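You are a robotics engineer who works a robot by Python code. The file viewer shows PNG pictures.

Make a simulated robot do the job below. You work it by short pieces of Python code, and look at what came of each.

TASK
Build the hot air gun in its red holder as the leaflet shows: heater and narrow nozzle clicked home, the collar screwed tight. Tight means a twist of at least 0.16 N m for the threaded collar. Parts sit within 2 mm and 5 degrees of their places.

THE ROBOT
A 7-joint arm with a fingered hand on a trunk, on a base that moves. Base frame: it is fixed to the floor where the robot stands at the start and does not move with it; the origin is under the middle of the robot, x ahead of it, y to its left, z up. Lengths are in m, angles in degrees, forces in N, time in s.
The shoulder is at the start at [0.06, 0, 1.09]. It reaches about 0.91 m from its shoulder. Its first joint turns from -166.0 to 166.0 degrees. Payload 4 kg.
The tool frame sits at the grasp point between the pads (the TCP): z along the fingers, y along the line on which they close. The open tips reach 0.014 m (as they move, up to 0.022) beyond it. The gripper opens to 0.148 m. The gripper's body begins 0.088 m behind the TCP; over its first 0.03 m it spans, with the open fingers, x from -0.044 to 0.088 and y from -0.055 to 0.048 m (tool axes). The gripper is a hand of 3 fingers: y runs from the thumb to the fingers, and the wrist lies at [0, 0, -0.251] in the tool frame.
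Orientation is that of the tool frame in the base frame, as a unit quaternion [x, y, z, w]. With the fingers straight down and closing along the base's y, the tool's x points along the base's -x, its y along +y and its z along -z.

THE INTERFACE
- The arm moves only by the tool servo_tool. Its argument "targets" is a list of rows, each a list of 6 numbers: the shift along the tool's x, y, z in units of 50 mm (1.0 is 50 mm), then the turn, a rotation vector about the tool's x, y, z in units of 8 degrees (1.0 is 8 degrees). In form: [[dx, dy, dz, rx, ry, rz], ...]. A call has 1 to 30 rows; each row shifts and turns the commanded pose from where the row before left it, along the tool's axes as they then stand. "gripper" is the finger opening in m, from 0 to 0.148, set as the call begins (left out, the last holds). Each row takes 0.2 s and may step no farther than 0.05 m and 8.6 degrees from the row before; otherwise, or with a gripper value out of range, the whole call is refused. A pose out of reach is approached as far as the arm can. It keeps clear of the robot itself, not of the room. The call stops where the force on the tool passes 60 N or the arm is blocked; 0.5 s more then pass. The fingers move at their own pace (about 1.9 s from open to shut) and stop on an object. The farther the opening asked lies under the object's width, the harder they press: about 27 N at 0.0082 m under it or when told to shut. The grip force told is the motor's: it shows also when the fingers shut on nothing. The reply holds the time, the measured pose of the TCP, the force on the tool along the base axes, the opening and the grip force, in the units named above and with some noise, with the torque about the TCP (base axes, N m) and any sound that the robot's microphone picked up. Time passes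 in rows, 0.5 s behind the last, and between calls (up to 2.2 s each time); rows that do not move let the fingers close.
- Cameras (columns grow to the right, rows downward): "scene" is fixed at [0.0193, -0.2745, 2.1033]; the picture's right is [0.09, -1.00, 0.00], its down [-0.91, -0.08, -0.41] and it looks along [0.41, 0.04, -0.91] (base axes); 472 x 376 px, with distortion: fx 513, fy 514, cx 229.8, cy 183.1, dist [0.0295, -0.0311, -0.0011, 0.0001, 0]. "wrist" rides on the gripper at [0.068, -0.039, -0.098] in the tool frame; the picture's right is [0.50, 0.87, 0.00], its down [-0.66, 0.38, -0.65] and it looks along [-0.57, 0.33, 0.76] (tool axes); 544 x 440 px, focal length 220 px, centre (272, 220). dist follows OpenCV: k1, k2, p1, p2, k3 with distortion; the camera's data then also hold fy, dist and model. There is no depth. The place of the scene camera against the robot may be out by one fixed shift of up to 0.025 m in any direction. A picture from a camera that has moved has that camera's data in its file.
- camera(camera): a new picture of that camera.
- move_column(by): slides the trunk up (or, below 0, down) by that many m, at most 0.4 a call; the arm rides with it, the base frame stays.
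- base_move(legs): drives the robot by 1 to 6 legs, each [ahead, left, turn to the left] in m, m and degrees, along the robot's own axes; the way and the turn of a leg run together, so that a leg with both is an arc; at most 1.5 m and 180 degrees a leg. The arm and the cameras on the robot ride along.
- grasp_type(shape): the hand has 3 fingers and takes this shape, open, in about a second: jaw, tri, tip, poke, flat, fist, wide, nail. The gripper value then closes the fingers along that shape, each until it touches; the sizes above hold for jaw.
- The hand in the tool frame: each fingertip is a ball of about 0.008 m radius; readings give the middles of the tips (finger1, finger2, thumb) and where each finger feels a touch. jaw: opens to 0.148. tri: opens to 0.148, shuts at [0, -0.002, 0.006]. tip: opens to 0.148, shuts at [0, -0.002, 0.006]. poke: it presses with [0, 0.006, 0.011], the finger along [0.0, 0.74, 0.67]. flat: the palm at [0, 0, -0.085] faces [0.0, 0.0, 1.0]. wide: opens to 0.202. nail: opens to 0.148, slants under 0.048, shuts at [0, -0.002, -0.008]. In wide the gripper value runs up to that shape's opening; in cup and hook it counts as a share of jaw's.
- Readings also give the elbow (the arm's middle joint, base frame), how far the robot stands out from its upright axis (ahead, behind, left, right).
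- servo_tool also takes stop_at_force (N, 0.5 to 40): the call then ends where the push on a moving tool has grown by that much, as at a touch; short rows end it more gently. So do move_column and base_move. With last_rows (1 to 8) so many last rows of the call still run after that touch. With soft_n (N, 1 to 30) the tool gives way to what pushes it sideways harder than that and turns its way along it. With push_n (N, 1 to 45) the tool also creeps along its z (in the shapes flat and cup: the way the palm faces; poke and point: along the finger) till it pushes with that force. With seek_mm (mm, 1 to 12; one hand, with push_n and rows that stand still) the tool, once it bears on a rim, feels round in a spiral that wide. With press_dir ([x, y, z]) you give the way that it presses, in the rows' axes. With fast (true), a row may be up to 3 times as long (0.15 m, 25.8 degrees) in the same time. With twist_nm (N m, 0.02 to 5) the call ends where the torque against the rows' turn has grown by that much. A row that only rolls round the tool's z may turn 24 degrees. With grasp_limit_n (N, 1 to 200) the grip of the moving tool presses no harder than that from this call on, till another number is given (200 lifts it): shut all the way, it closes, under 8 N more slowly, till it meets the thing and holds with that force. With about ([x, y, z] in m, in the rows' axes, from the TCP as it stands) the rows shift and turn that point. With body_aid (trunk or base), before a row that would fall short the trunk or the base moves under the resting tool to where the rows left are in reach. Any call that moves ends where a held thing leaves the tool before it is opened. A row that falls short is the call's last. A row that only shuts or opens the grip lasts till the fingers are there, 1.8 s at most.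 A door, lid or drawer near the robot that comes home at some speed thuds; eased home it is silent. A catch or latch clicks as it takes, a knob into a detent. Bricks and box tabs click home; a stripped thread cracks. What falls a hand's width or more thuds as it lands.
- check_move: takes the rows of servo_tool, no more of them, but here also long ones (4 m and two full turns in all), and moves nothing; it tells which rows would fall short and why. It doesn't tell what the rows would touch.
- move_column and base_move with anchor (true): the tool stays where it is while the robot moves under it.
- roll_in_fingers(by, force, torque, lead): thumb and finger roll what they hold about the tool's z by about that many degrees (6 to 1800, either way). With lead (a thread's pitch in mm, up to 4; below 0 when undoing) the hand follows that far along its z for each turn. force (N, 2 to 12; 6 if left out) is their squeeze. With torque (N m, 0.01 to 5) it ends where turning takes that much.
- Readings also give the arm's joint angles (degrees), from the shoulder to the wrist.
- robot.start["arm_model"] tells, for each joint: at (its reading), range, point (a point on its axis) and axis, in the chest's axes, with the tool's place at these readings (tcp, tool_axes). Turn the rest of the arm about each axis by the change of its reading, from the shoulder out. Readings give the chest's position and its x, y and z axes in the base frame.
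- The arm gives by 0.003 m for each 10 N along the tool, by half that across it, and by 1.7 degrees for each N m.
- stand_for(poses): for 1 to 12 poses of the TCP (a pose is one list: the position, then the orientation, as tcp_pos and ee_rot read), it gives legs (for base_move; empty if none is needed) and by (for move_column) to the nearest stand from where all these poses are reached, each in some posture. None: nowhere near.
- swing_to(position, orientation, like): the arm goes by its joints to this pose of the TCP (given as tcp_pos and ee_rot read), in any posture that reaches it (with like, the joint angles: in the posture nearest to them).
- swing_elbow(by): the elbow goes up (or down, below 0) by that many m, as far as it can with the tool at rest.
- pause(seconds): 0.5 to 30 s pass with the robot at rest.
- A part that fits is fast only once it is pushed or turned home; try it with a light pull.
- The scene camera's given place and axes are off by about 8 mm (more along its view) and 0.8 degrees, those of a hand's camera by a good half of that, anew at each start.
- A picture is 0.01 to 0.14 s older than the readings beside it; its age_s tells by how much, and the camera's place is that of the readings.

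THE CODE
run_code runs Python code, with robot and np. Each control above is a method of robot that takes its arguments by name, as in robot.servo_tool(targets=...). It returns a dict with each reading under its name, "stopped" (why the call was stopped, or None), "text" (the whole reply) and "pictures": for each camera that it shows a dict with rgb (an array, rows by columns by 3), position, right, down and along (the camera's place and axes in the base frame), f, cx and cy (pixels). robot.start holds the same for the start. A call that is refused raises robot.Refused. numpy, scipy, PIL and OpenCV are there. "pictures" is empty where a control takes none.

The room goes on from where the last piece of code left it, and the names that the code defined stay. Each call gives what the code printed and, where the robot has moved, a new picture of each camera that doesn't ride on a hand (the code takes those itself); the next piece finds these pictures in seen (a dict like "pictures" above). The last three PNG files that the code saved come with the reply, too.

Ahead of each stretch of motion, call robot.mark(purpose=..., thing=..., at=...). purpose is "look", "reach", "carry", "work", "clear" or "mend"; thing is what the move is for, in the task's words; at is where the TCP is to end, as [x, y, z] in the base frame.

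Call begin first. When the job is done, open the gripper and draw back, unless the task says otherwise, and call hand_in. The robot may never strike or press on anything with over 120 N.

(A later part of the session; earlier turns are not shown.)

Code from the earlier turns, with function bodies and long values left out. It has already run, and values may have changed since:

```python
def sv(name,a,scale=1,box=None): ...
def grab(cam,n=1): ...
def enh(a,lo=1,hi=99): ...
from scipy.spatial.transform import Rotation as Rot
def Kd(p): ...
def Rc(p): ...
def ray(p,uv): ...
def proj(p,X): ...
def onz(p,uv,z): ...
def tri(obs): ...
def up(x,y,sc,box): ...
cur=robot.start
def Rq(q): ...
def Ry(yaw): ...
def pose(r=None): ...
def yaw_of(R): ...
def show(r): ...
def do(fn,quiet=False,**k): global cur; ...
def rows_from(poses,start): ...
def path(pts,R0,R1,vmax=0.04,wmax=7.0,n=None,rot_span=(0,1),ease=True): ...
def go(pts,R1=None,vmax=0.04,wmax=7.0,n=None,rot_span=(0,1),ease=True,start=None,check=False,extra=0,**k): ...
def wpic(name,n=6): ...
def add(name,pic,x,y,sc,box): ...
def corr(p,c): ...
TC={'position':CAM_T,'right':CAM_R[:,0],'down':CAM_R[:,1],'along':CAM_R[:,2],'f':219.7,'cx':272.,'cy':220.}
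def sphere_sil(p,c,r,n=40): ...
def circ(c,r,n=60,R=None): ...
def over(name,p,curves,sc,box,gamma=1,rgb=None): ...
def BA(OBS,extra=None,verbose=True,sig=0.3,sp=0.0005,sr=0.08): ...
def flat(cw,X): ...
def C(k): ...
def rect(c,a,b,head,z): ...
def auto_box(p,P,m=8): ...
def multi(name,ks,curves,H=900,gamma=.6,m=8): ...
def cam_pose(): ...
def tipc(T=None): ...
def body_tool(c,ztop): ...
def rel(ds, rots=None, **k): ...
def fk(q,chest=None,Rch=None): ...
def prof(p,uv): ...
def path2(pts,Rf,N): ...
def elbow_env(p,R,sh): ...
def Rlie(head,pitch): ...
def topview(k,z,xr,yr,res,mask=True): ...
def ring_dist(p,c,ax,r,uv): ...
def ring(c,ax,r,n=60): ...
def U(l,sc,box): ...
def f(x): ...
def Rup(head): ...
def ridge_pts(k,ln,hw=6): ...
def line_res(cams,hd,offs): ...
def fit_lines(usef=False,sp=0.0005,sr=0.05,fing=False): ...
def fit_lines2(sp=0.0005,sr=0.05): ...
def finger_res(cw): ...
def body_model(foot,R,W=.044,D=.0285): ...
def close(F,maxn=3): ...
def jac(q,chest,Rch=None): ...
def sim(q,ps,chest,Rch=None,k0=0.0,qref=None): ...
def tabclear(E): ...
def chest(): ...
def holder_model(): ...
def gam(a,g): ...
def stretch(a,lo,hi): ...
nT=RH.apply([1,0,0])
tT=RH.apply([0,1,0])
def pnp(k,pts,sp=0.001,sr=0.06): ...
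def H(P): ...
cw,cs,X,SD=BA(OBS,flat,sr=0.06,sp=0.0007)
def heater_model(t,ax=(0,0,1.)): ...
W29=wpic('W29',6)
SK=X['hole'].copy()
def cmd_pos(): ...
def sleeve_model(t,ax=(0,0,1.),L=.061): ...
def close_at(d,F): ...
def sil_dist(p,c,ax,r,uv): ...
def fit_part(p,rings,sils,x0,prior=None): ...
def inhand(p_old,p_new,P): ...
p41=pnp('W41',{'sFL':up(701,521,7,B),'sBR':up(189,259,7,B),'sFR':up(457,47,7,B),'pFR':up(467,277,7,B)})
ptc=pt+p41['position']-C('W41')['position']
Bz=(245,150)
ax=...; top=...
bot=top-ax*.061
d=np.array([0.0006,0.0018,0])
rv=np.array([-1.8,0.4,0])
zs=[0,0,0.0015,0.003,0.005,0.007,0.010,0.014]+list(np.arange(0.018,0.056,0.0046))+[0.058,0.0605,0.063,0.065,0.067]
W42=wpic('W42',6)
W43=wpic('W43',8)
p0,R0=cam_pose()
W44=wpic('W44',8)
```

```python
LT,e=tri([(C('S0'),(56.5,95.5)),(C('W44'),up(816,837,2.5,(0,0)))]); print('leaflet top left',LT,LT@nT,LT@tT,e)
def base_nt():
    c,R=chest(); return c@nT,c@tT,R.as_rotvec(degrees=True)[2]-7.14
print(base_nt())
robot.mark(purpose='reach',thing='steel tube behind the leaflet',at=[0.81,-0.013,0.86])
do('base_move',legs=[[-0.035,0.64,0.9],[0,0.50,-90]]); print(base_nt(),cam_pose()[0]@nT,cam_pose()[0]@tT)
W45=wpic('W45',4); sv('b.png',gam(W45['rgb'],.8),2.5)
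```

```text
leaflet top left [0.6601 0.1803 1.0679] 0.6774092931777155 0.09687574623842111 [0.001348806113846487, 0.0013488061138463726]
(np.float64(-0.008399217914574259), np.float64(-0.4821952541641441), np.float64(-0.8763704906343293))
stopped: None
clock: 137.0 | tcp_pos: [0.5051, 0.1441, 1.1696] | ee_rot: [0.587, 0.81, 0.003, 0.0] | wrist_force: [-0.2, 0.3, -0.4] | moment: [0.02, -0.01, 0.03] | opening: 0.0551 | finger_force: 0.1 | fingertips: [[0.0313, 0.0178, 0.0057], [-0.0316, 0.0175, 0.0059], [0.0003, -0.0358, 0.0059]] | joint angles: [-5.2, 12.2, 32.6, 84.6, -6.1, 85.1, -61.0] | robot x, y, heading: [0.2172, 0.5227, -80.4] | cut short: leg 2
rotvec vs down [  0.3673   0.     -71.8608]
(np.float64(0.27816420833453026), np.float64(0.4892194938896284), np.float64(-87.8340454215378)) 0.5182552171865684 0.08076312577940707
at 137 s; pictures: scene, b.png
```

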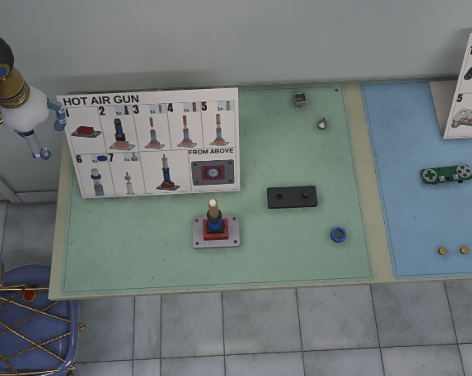

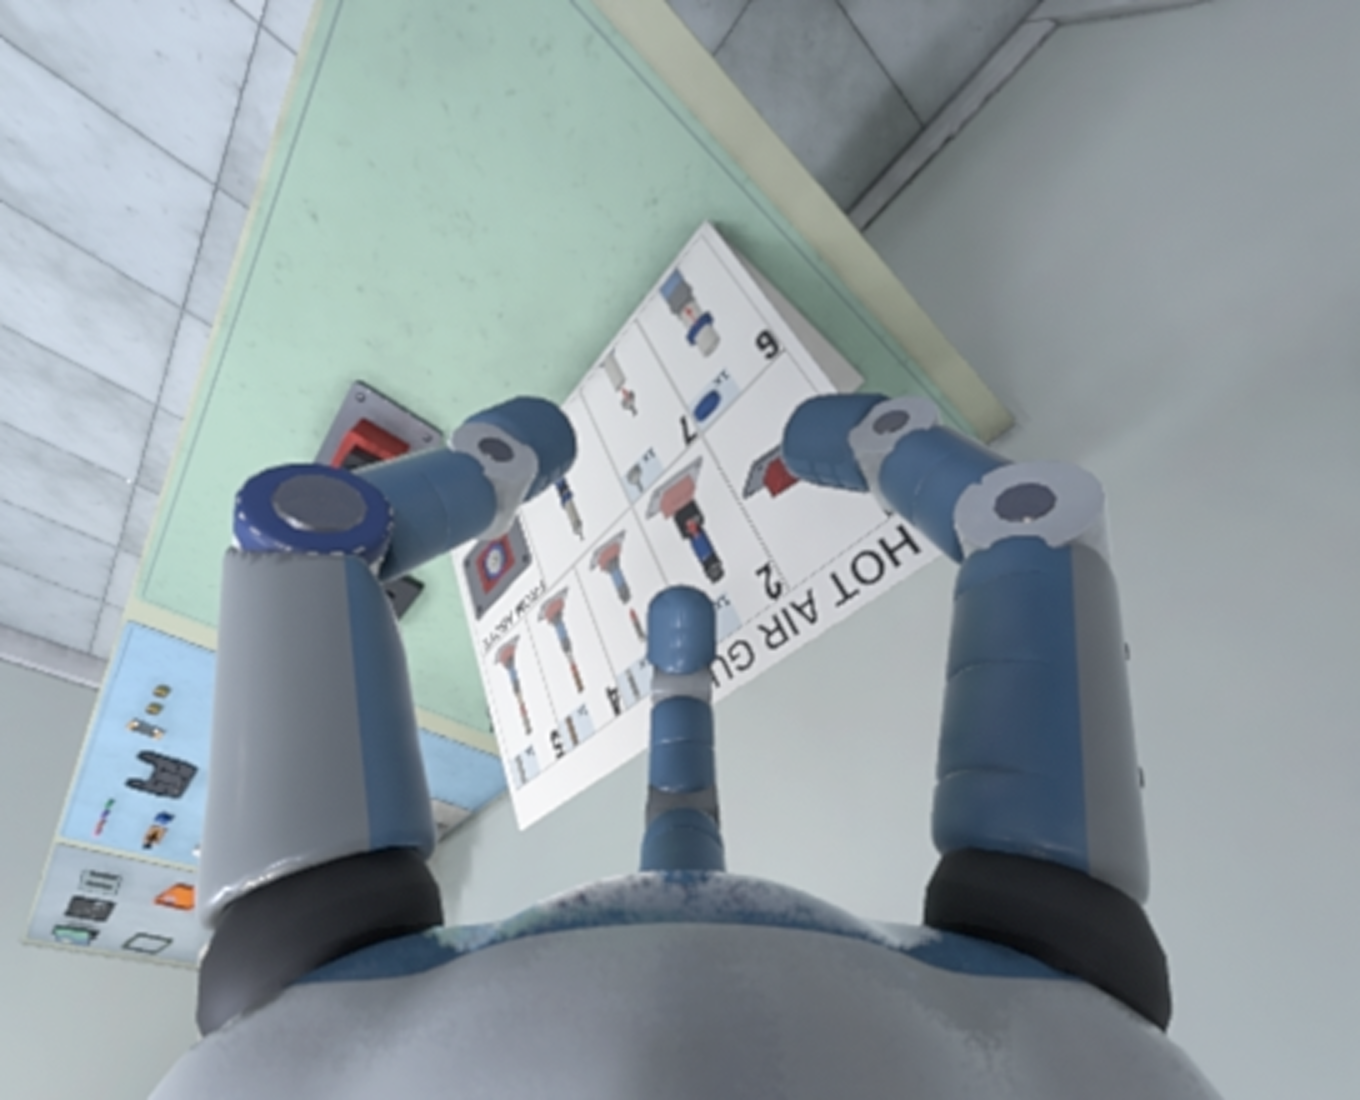

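```python
print([l for l in cur['text'].split('\n') if 'short' in l or 'stands' in l])
n_,t_,h_=base_nt(); dv=Rup(-h_).apply([0.475-n_,0.435-t_,0]); print(dv)
do('base_move',legs=[[float(dv[0]),float(dv[1]),0]]); pt,Rt=cam_pose(); print(base_nt(),pt@nT,pt@tT,np.array(cur['elbow'])@nT)
W46=wpic('W46',8); sv('b.png',gam(W46['rgb'],.8),2.5)
```

```text
['stands out: [0.48, 0.328, 0.327, 0.297]', 'cut short: leg 2']
[0.0616 0.1946 0.    ]
stopped: None
clock: 139.0 | tcp_pos: [0.699, 0.1134, 1.1703] | ee_rot: [0.589, 0.808, 0.003, 0.0] | wrist_force: [-1.0, 0.3, 0.1] | moment: [0.01, 0.0, -0.02] | opening: 0.0551 | finger_force: 0.1 | fingertips: [[0.0313, 0.0178, 0.0057], [-0.0316, 0.0175, 0.0059], [0.0003, -0.0358, 0.0059]] | joint angles: [-5.2, 12.2, 32.6, 84.6, -6.1, 85.1, -61.0] | robot x, y, heading: [0.4129, 0.492, -81.3]
rotvec vs down [  0.3676   0.     -72.1809]
(np.float64(0.4685807301039939), np.float64(0.4356363040142638), np.float64(-88.11286301350476)) 0.706647753175544 0.024680040299080684 0.4994608065055995
at 139 s; pictures: scene, b.png
```

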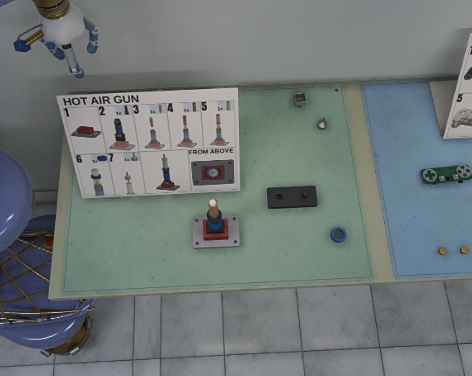

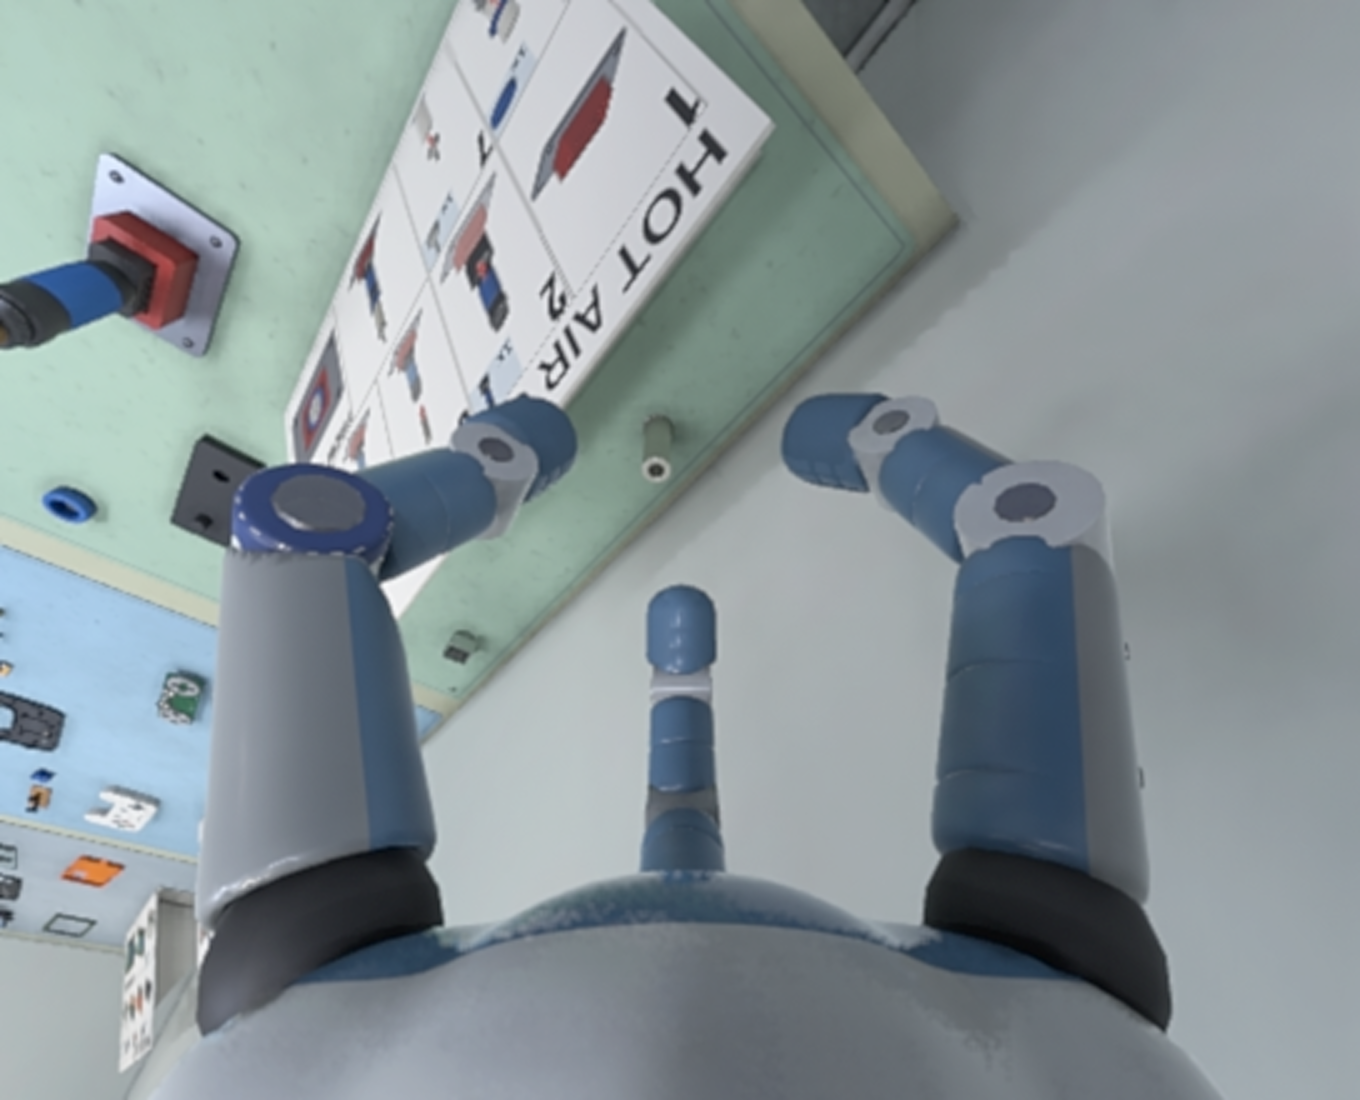

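```python
sv('a.png',W46['rgb'],20,(243,155,283,203))
sv('b.png',gam(W29['rgb'],.9),12,(45,320,115,400))
p=C('W46')
for nm,xy,z in (('wall1',(960,222),.805),('wall2',(700,480),.805),('wall3',(430,738),.805),('stand',(765,150),.806),('stand2',(610,358),.806)):
    P=onz(p,up(*xy,2.5,(0,0)),z); print(nm,P,round(P@nT,3),round(P@tT,3))
P,e=tri([(p,up(775,125,2.5,(0,0))),(C('W44'),up(816,837,2.5,(0,0)))]); print('leaf TL',P,P@nT,P@tT,e)
P=onz(p,up(590,340,2.5,(0,0)),P[2]); print(P@nT,P@tT)
P,e=tri([(p,up(656,468,2.5,(0,0))),(C('W29'),up(170,972,2.5,(0,0)))]); print('tube top',P,P@nT,P@tT,e)
print(cur['joint angles'],cur['elbow'],cur['trunk travel left (down, up)'])
```

```text
wall1 [0.8394 0.2712 0.805 ] 0.867 0.165
wall2 [ 0.8788 -0.0206  0.805 ] 0.869 -0.13
wall3 [ 0.9503 -0.64    0.805 ] 0.863 -0.753
stand [0.7059 0.1898 0.806 ] 0.724 0.101
stand2 [0.7324 0.0044 0.806 ] 0.727 -0.087
leaf TL [0.6644 0.1826 1.0669] 0.6819607233504665 0.09859339684130101 [0.0012332336948725254, 0.0012332336948727013]
0.676890633443095 0.009553954797530278
tube top [ 0.8083 -0.0118  0.8759] 0.8005991385092988 -0.11220717602514776 [2.2338658446481287e-05, 2.2338658446557076e-05]
[-5.2, 12.2, 32.6, 84.6, -6.1, 85.1, -61.0] [0.4613, 0.3358, 1.4119] [-0.525, 0.065]
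at 139 s; pictures: a.png, b.png
```

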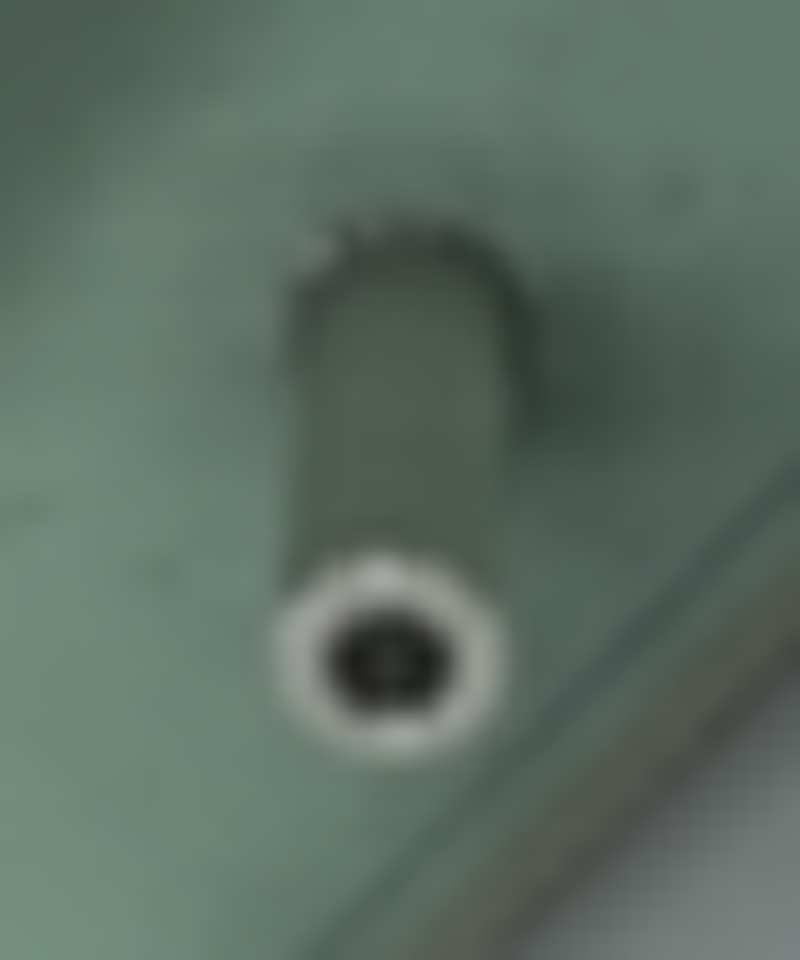

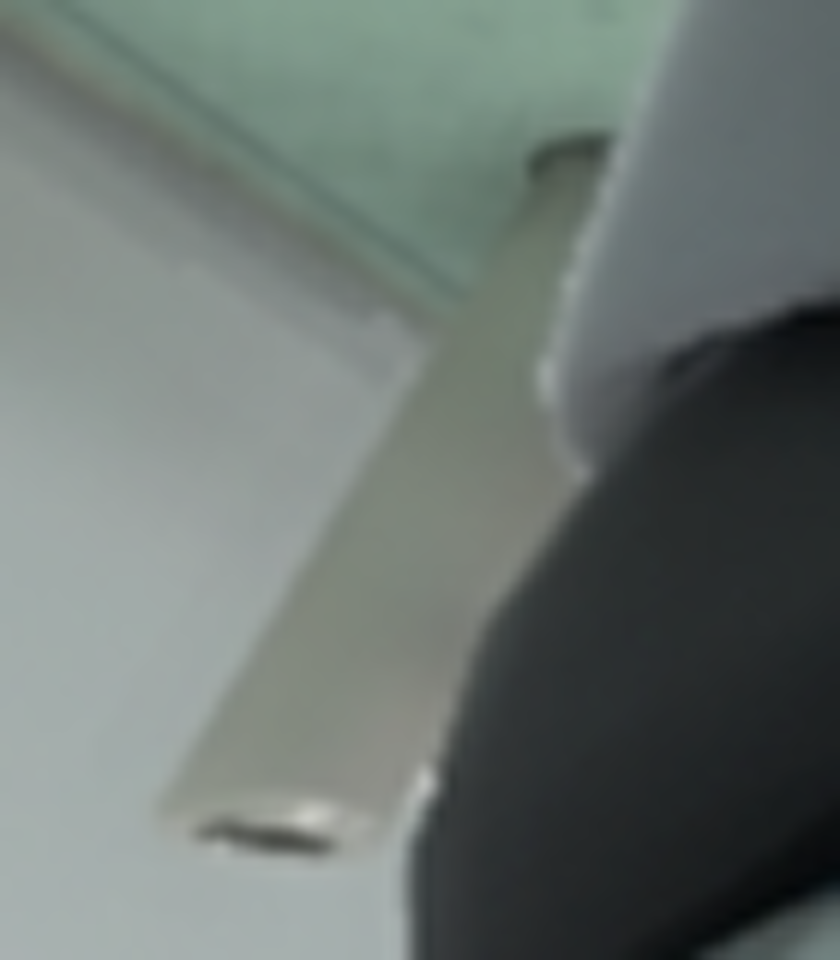

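```python
T=corr(TC,cw)
for xy in ((318,503),(250,500),(235,520)):
    o,v=ray(T,up(*xy,2.5,(0,0))); print(o+v*(0.012-o[0])/v[0])
TB=np.array([0.8083,-0.0118,0.876])
def NT(n,t,z): return nT*n+tT*t+[0,0,z]
Rl=Rot.from_rotvec(-tT*np.radians(3))*Ry(-83); print('wrist n offset',Rl.apply([0,0,-.251])@nT)
p0,R0=cam_pose()
ps=path([p0,NT(0.765,-0.02,1.155),NT(0.789,-0.07,1.09),NT(0.793,-0.10,1.0),NT(0.797,-0.111,0.925)],R0,Rl,vmax=0.03,rot_span=(0,.35))
rows=rows_from(ps,(p0,R0)); print(len(rows),robot.check_move(targets=rows)['text'])
fin=ps+[(NT(0.8006,-0.112,0.854),Rl)]
for (q,P),(pp,R) in list(zip(sim(cur['joint angles'],fin,*chest()),fin))[::2]+[(sim(cur['joint angles'],fin,*chest())[-1],fin[-1])]: print(np.round([pp@nT,pp@tT,pp[2]],3),np.round(q),'elbow',np.round([P[3]@nT,P[3]@tT,P[3][2]],3),'wrist',np.round([P[5]@nT,P[5]@tT,P[5][2]],3))
```

```text
[ 0.012  -0.0594 -0.0473]
[ 0.012  -0.0652 -0.0507]
[ 0.012  -0.0648 -0.0544]
wrist n offset -0.013136325016978905
16 every row is in reach
fingertips at the last pose, as now bent (base frame): [[0.82, 0.023, 0.921], [0.828, -0.039, 0.921], [0.771, -0.015, 0.918]]
[0.716 0.019 1.17 ] [ -6.  14.  33.  82.  -7.  86. -59.] elbow [0.506 0.267 1.409] wrist [0.714 0.017 1.42 ]
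[ 0.744 -0.     1.164] [-10.  20.  32.  76. -10.  86. -53.] elbow [0.52  0.238 1.396] wrist [ 0.739 -0.002  1.415]
[ 0.77  -0.027  1.15 ] [-14.  27.  31.  69. -12.  86. -48.] elbow [0.537 0.209 1.378] wrist [ 0.76  -0.027  1.401]
[ 0.786 -0.059  1.11 ] [-16.  33.  30.  66. -14.  83. -46.] elbow [0.552 0.18  1.355] wrist [ 0.773 -0.059  1.36 ]
[ 0.791 -0.082  1.061] [-16.  38.  29.  66. -15.  78. -46.] elbow [0.559 0.158 1.334] wrist [ 0.778 -0.082  1.311]
[ 0.793 -0.098  1.01 ] [-16.  43.  28.  67. -17.  72. -46.] elbow [0.564 0.14  1.315] wrist [ 0.779 -0.098  1.26 ]
[ 0.795 -0.106  0.966] [-16.  47.  27.  68. -18.  67. -46.] elbow [0.57  0.127 1.298] wrist [ 0.782 -0.106  1.217]
[ 0.796 -0.11   0.935] [-17.  49.  26.  69. -19.  64. -46.] elbow [0.574 0.118 1.285] wrist [ 0.783 -0.11   1.185]
[ 0.801 -0.112  0.854] [-18.  57.  24.  70. -21.  56. -45.] elbow [0.586 0.099 1.248] wrist [ 0.787 -0.112  1.104]
[ 0.801 -0.112  0.854] [-18.  57.  24.  70. -21.  56. -45.] elbow [0.586 0.099 1.248] wrist [ 0.787 -0.112  1.104]
at 139 s; pictures: scene
```

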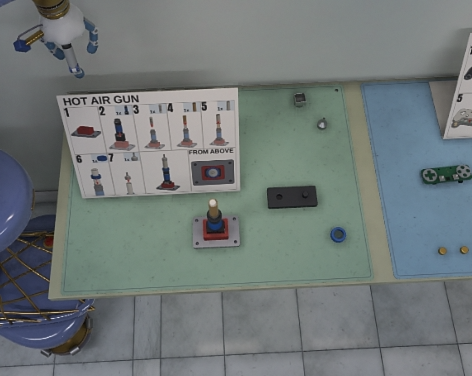

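```python
do('servo_tool',targets=rows,gripper=0.055)
W47=wpic('W47',8); pt,Rt=cam_pose(); print(pt,pt@nT,pt@tT,cur['elbow'])
sv('b.png',gam(W47['rgb'],.7),2.5)
sv('a.png',gam(W47['rgb'],.7),14,(240,110,310,195))
```

```text
stopped: None
clock: 142.8 | tcp_pos: [0.8068, -0.0098, 0.9242] | ee_rot: [0.663, 0.748, 0.018, 0.02] | wrist_force: [1.0, 0.1, -0.5] | moment: [0.01, 0.0, -0.02] | opening: 0.0551 | finger_force: 0.1 | fingertips: [[0.0313, 0.0178, 0.0057], [-0.0316, 0.0175, 0.0059], [0.0003, -0.0358, 0.0059]] | joint angles: [-17.4, 49.9, 25.0, 69.5, -18.7, 62.7, -45.6] | joints allow a turn about the tool's z of: [250.0, -140.0] | robot x, y, heading: [0.4126, 0.4921, -81.3]
rotvec vs down [  2.2557  -2.5063 -83.0836]
[ 0.8051 -0.0103  0.9253] 0.7976244111904234 -0.11027506069329877 [0.5579, 0.1883, 1.2813]
at 143 s; pictures: scene, b.png, a.png
```

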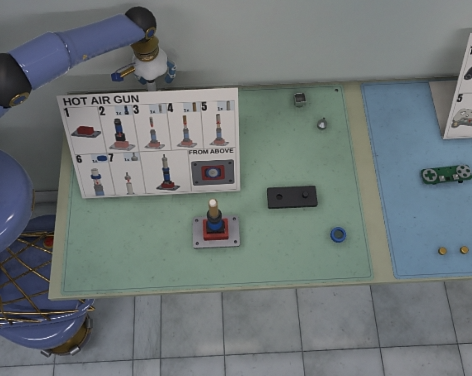

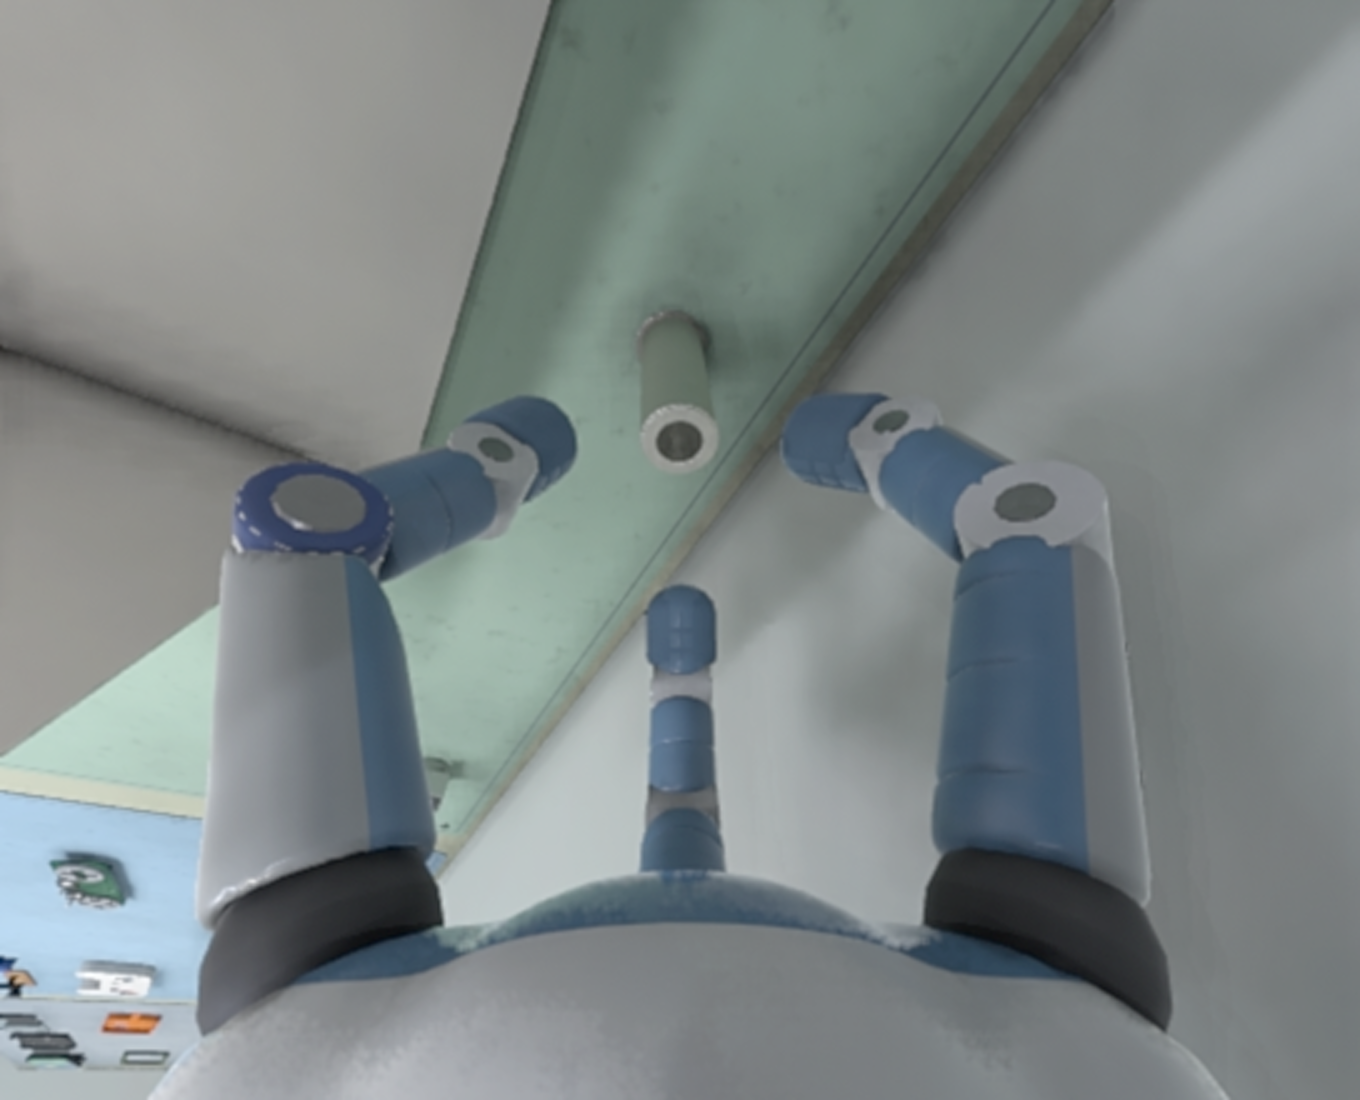

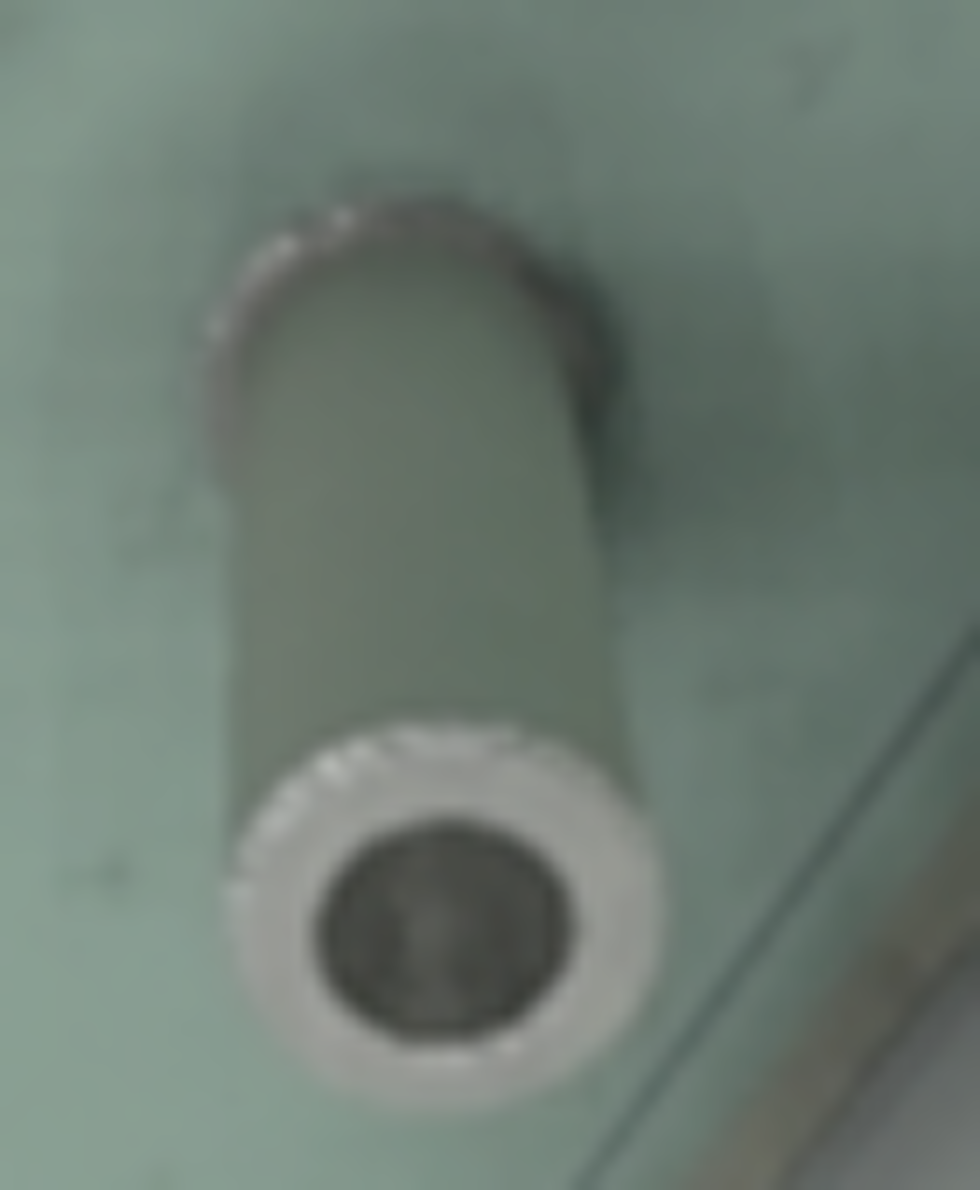

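```python
p=C('W47'); Bz=(240,110)
P,e=tri([(p,up(446,932,14,Bz)),(C('W46'),up(390,662,20,(243,155))),(C('W29'),up(268,836,12,(45,320)))]); print(P,e)
TB=onz(p,up(446,932,14,Bz),0.8765); print(TB,[np.linalg.norm(onz(p,up(a,925,14,Bz),.8765)-onz(p,up(b,925,14,Bz),.8765)) for a,b in ((225,668),(314,578))])
fl=[onz(p,up(*xy,14,Bz),.806) for xy in ((200,390),(620,385),(410,197))]; print(fl,np.linalg.norm(fl[0]-fl[1]),(fl[0]+fl[1])/2)
def tube_model(t,ax=(0,0,1.),L=.072):
    ax=np.array(ax,float); return [ring(t,ax,.0072),ring(t-ax*.001,ax,.0122),ring(t-ax*(L-.002),ax,.0145)]
tg=np.array([TB[0],TB[1],0.856])-Rl.apply([0,0,.006])*[1,1,0]; d=tg-pt; print(d,cmd_pos()-pt)
t=np.arange(1,7)/6; S=0.35*t+0.65*t*t*(3-2*t)
rel([d*[min(1,1.6*s),min(1,1.6*s),s] for s in S],gripper=0.045)
W48=wpic('W48',6); pt,Rt=cam_pose(); print(tg,pt)
over('a.png',C('W48'),tube_model(TB)+[pt+Rt.apply([[0,0,-.0205],[0,0,.05]])],7,(215,120,330,275),.7)
```

```text
[ 0.8091 -0.0129  0.8773] [0.0012009383727804085, 0.00039278462475062176, 0.0008442660168523607]
[ 0.8105 -0.0142  0.8765] [np.float64(0.024698748675517582), np.float64(0.014718490079962744)]
[array([ 0.7971, -0.0204,  0.806 ]), array([ 0.8215, -0.0024,  0.806 ]), array([ 0.8014, -0.0007,  0.806 ])] 0.03031937004421374 [ 0.8093 -0.0114  0.806 ]
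[ 0.0051 -0.0039 -0.0693] [ 0.0011 -0.0001  0.0006]
stopped: None
clock: 144.4 | tcp_pos: [0.8124, -0.0149, 0.8567] | ee_rot: [0.663, 0.748, 0.018, 0.02] | wrist_force: [-0.1, 0.3, -1.3] | moment: [0.0, -0.03, 0.03] | opening: 0.0462 | finger_force: 0.0 | fingertips: [[0.0268, 0.0151, 0.0055], [-0.0263, 0.0155, 0.0055], [-0.0006, -0.0296, 0.0058]] | joint angles: [-18.7, 56.8, 23.2, 68.8, -20.3, 56.4, -45.0] | joints allow a turn about the tool's z of: [250.0, -140.0] | robot x, y, heading: [0.4126, 0.4921, -81.3]
rotvec vs down [  2.2557  -2.5063 -83.0836]
cam tcp [ 0.8122 -0.016   0.8572] [  2.3069  -2.3566 -83.0709] moved mm [  7.0487  -5.7163 -68.1522]
[ 0.8102 -0.0142  0.856 ] [ 0.8122 -0.016   0.8572]
at 144 s; pictures: scene, a.png
```

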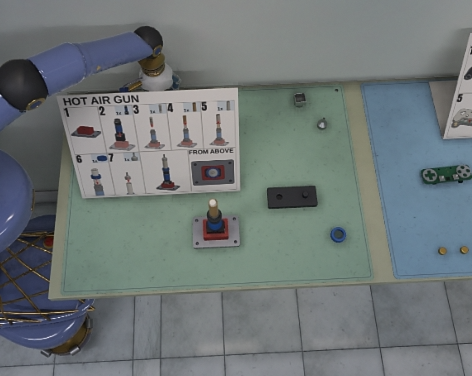

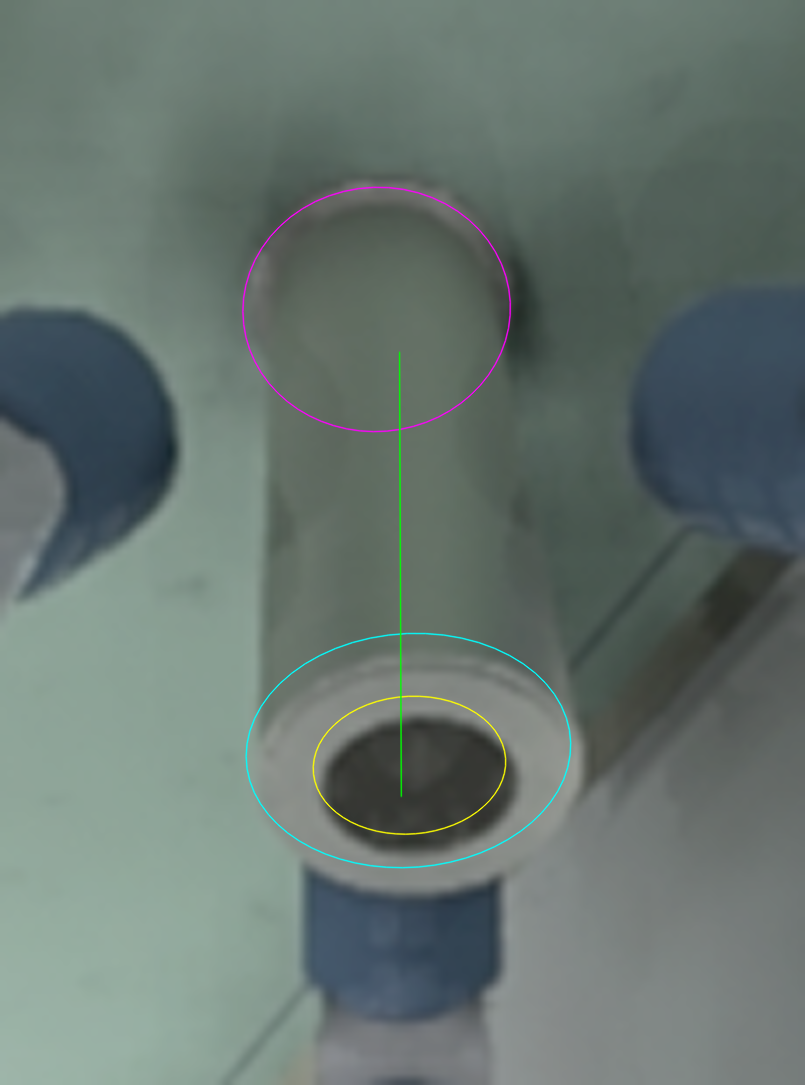

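```python
p=C('W48'); Bz=(215,120)
f0=onz(p,up(385,180,7,Bz),0.806); hd=Rup(-53).apply([1,0,0]); cb=f0+hd*0.0147; print('foot centre',cb)
o,v=ray(p,up(420,783,7,Bz)); s=((cb-o)[:2]@v[:2])/(v[:2]@v[:2]); print('top',o+v*s)
TB=np.r_[(cb[:2]+(o+v*s)[:2])/2,(o+v*s)[2]]
d=(TB-(pt+Rt.apply([0,0,.006])))*[1,1,0]; print(d)
close_at(d*0.65,8)
W49=wpic('W49',6); pt,Rt=cam_pose(); print(pt)
over('a.png',C('W49'),tube_model(TB,L=TB[2]-.804)+[pt+Rt.apply([[0,0,-.0205],[0,0,.05]])],7,(215,120,330,275),.7)
```

```text
foot centre [ 0.8113 -0.0133  0.806 ]
top [ 0.811  -0.0135  0.8784]
[-0.0014  0.0026  0.    ]
cam tcp [ 0.8106 -0.0145  0.8569] [  2.3319  -2.3743 -82.9618] moved mm [-1.633   1.5059 -0.278 ]
stopped: None
clock: 148.2 | tcp_pos: [0.8103, -0.0131, 0.8562] | ee_rot: [0.663, 0.748, 0.018, 0.02] | wrist_force: [0.2, -0.8, -0.3] | mean force: [-0.08, -0.17, 0.2] | moment: [0.0, 0.0, -0.02] | opening: 0.0195 | finger_force: 4.9 | fingertips: [[0.0149, 0.0081, 0.0062], [-0.0157, 0.0094, 0.0059], [0.0003, -0.0167, 0.007]] | touch: [[0.0098, 0.0049, 0.0058], [-0.0109, 0.0072, 0.0061], [0.0004, -0.0119, 0.0062]] | joint angles: [-18.6, 56.5, 23.2, 69.6, -20.3, 55.9, -44.9] | robot x, y, heading: [0.4126, 0.4921, -81.3]
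rotvec vs down [  2.2557  -2.5063 -83.0836]
(array([-0.0007,  0.0006]), np.float64(0.017344733405031443))
[ 0.8106 -0.0145  0.8567]
at 148 s; pictures: scene, a.png
```

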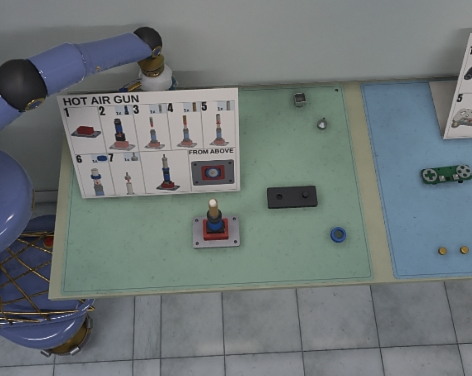

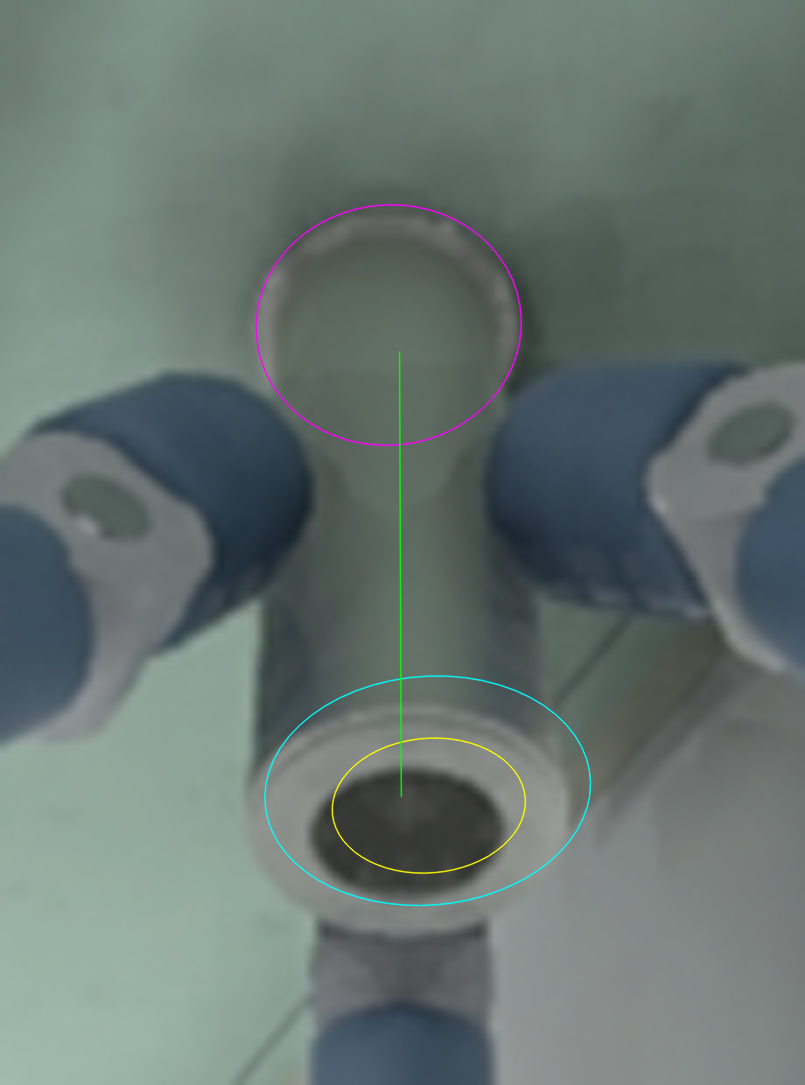

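```python
robot.mark(purpose='carry',thing='steel tube over the sleeve',at=[float(SK[0]),float(SK[1]),1.0])
p0,R0=cam_pose()
ps=path([p0,NT(0.799,-0.112,0.90),NT(0.793,-0.10,1.0),NT(0.789,-0.07,1.10),NT(0.765,-0.02,1.165),NT(0.715,0.02,1.175)],R0,Ry(-72),vmax=0.03,rot_span=(.7,1))
rows=rows_from(ps,(p0,R0)); print(robot.check_move(targets=rows)['text'])
do('servo_tool',targets=rows); print(tipc())
W50=wpic('W50',4); sv('b.png',gam(W50['rgb'],.7),2)
```

```text
every row is in reach
fingertips at the last pose, as now bent (base frame): [[0.71, 0.127, 1.169], [0.72, 0.098, 1.169], [0.69, 0.105, 1.169]]
stopped: None
clock: 152.3 | tcp_pos: [0.7054, 0.1093, 1.1732] | ee_rot: [0.587, 0.809, 0.002, 0.001] | wrist_force: [-0.8, -0.3, -0.8] | moment: [0.02, 0.02, 0.02] | opening: 0.0187 | finger_force: 5.3 | fingertips: [[0.0149, 0.0081, 0.0062], [-0.0157, 0.0094, 0.0059], [0.0003, -0.0167, 0.007]] | touch: [[0.0099, 0.0049, 0.0066], [-0.0113, 0.0057, 0.0059], [0.0002, -0.012, 0.0056]] | joint angles: [-7.6, 13.4, 31.0, 82.3, -6.6, 86.1, -60.6] | joints allow a turn about the tool's z of: [240.0, -150.0] | robot x, y, heading: [0.4126, 0.4921, -81.3]
rotvec vs down [  0.2451  -0.1225 -71.9282]
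(array([-0.0007,  0.0006]), np.float64(0.017344733405031443))
at 152 s; pictures: scene, b.png
```

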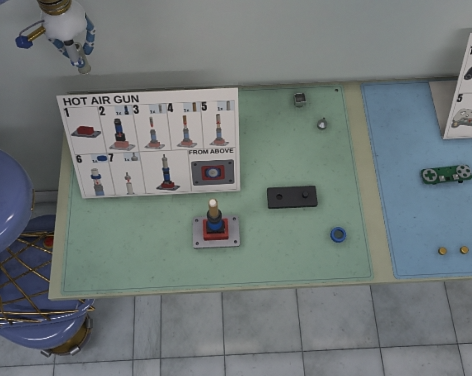

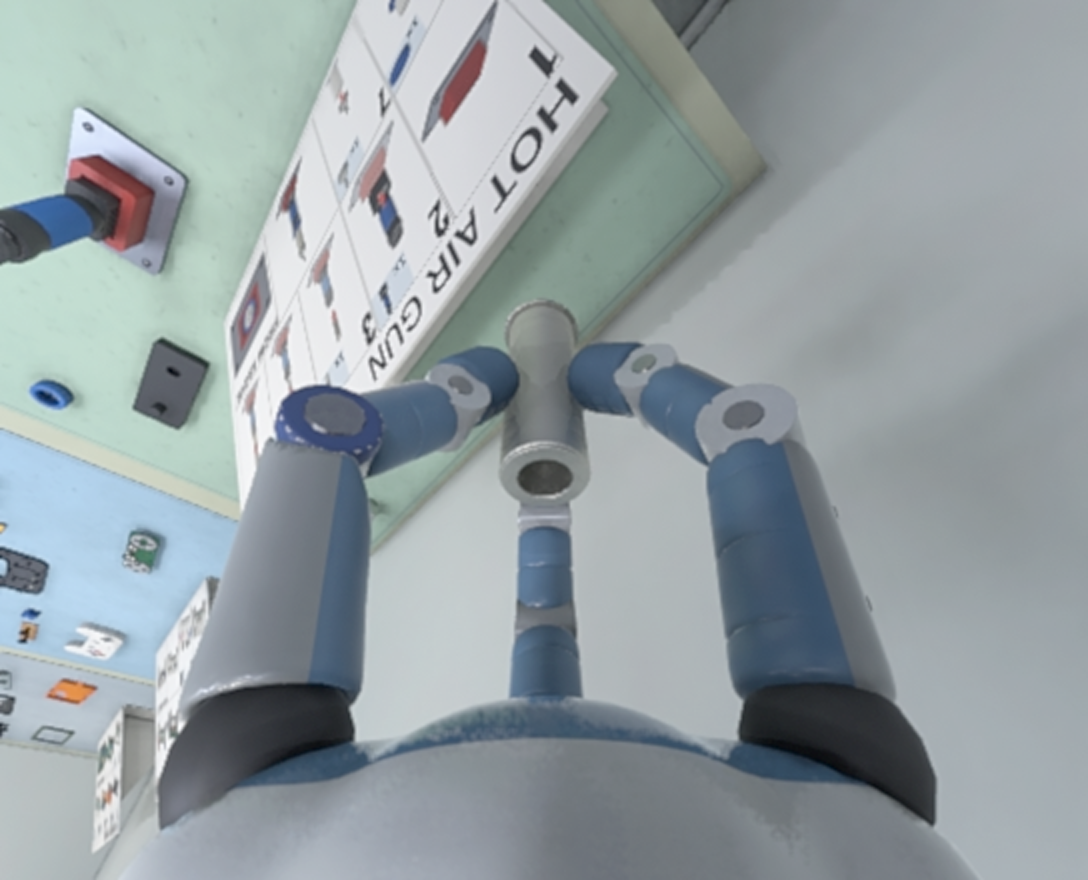

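```python
do('base_move',legs=[[-0.056,-0.192,0],[0,-0.51,89]],quiet=True); print(cur['stopped'],base_nt())
n_,t_,h_=base_nt(); dv=Rup(-h_/2).apply([-0.002-n_,-0.495-t_,0]); print(dv)
assert abs(h_)<6 and n_<0
do('base_move',legs=[[float(dv[0]),float(dv[1]),float(-h_)]]); pt,Rt=cam_pose(); print(base_nt(),pt,yaw_of(Rt))
W51=wpic('W51',8); sv('b.png',gam(W51['rgb'],.7),2.5)
```

```text
None (np.float64(-0.0462495591650774), np.float64(0.15374075021618702), np.float64(-0.028486792733614763))
[ 0.0444 -0.6487  0.    ]
stopped: None
clock: 161.9 | tcp_pos: [0.4482, -0.195, 1.1735] | ee_rot: [-0.138, 0.99, 0.001, -0.002] | wrist_force: [-0.1, -0.7, 0.7] | moment: [0.03, 0.0, 0.01] | opening: 0.0188 | finger_force: 5.6 | fingertips: [[0.0149, 0.0081, 0.0062], [-0.0157, 0.0094, 0.0059], [0.0003, -0.0167, 0.007]] | touch: [[0.0104, 0.0046, 0.006], [-0.0106, 0.0065, 0.0051], [-0.0005, -0.0121, 0.0063]] | joint angles: [-7.7, 13.5, 31.0, 82.1, -6.7, 86.3, -60.5] | robot x, y, heading: [0.058, -0.4753, 7.0]
rotvec vs down [ 0.115   0.23   15.8711]
(np.float64(-0.0032515495473637245), np.float64(-0.4813283571799412), np.float64(-0.1727544582143823)) [ 0.448  -0.1957  1.174 ] [ 0.1326  0.2302 15.8133]
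at 162 s; pictures: scene, b.png
```

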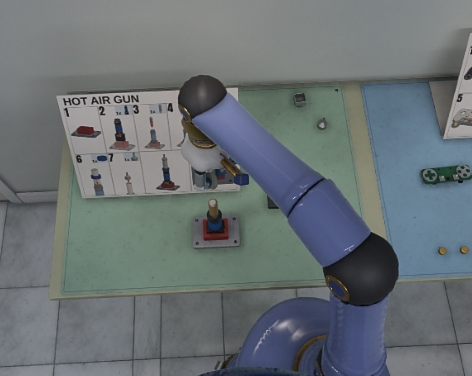

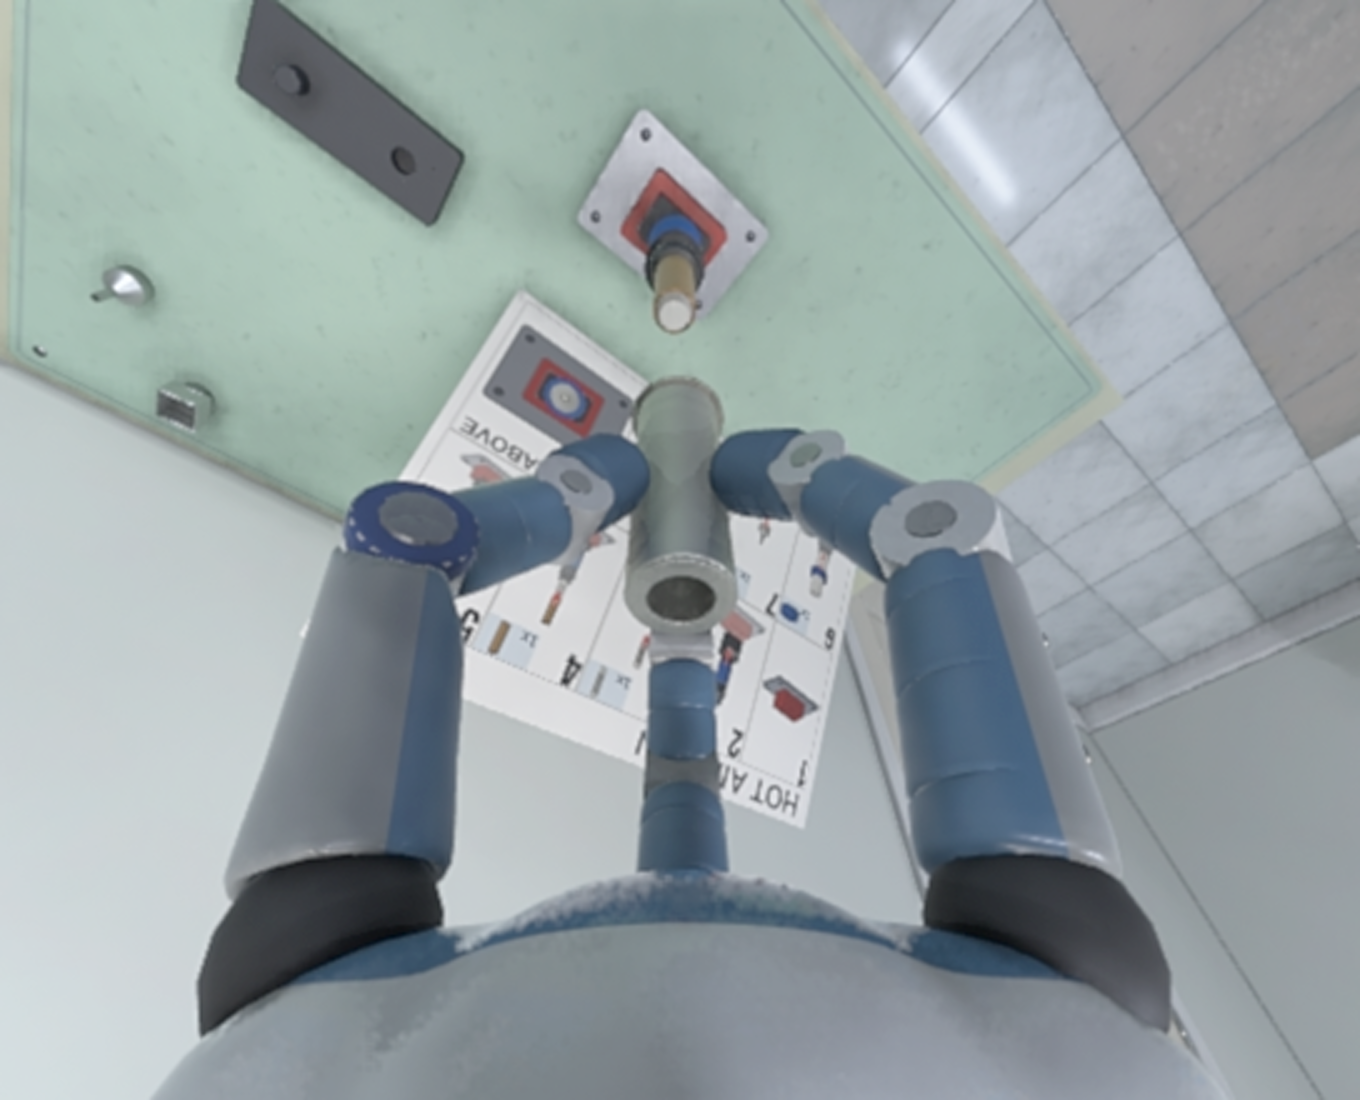

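```python
import inspect
p=C('W51')
print(cam_pose(), cur['fingertips'])
sv('a.png',p['rgb'],2)
print(proj(p,np.array([SK,[0.4499,-0.1955,1.0115]])))
p0,R0=cam_pose()
print(proj(p,np.array([p0+[0,0,0.022],p0+[0,0,-0.052]])))
sv('b.png',gam(p['rgb'],0.7) if 'gam' in globals() else p['rgb'],5,(190,100,370,300))
```

```text
(array([ 0.448 , -0.1957,  1.174 ]), Rotation.from_matrix(array([[-0.9621, -0.2725, -0.0043],
                            [-0.2725,  0.9622,  0.0017],
                            [ 0.0036,  0.0028, -1.    ]]))) [[0.0149, 0.0081, 0.0062], [-0.0157, 0.0094, 0.0059], [0.0003, -0.0167, 0.007]]
[[269.4902 109.8169]
 [269.742  125.4015]]
[[272.0241 235.2678]
 [271.2896 168.658 ]]
at 162 s; pictures: a.png, b.png
```

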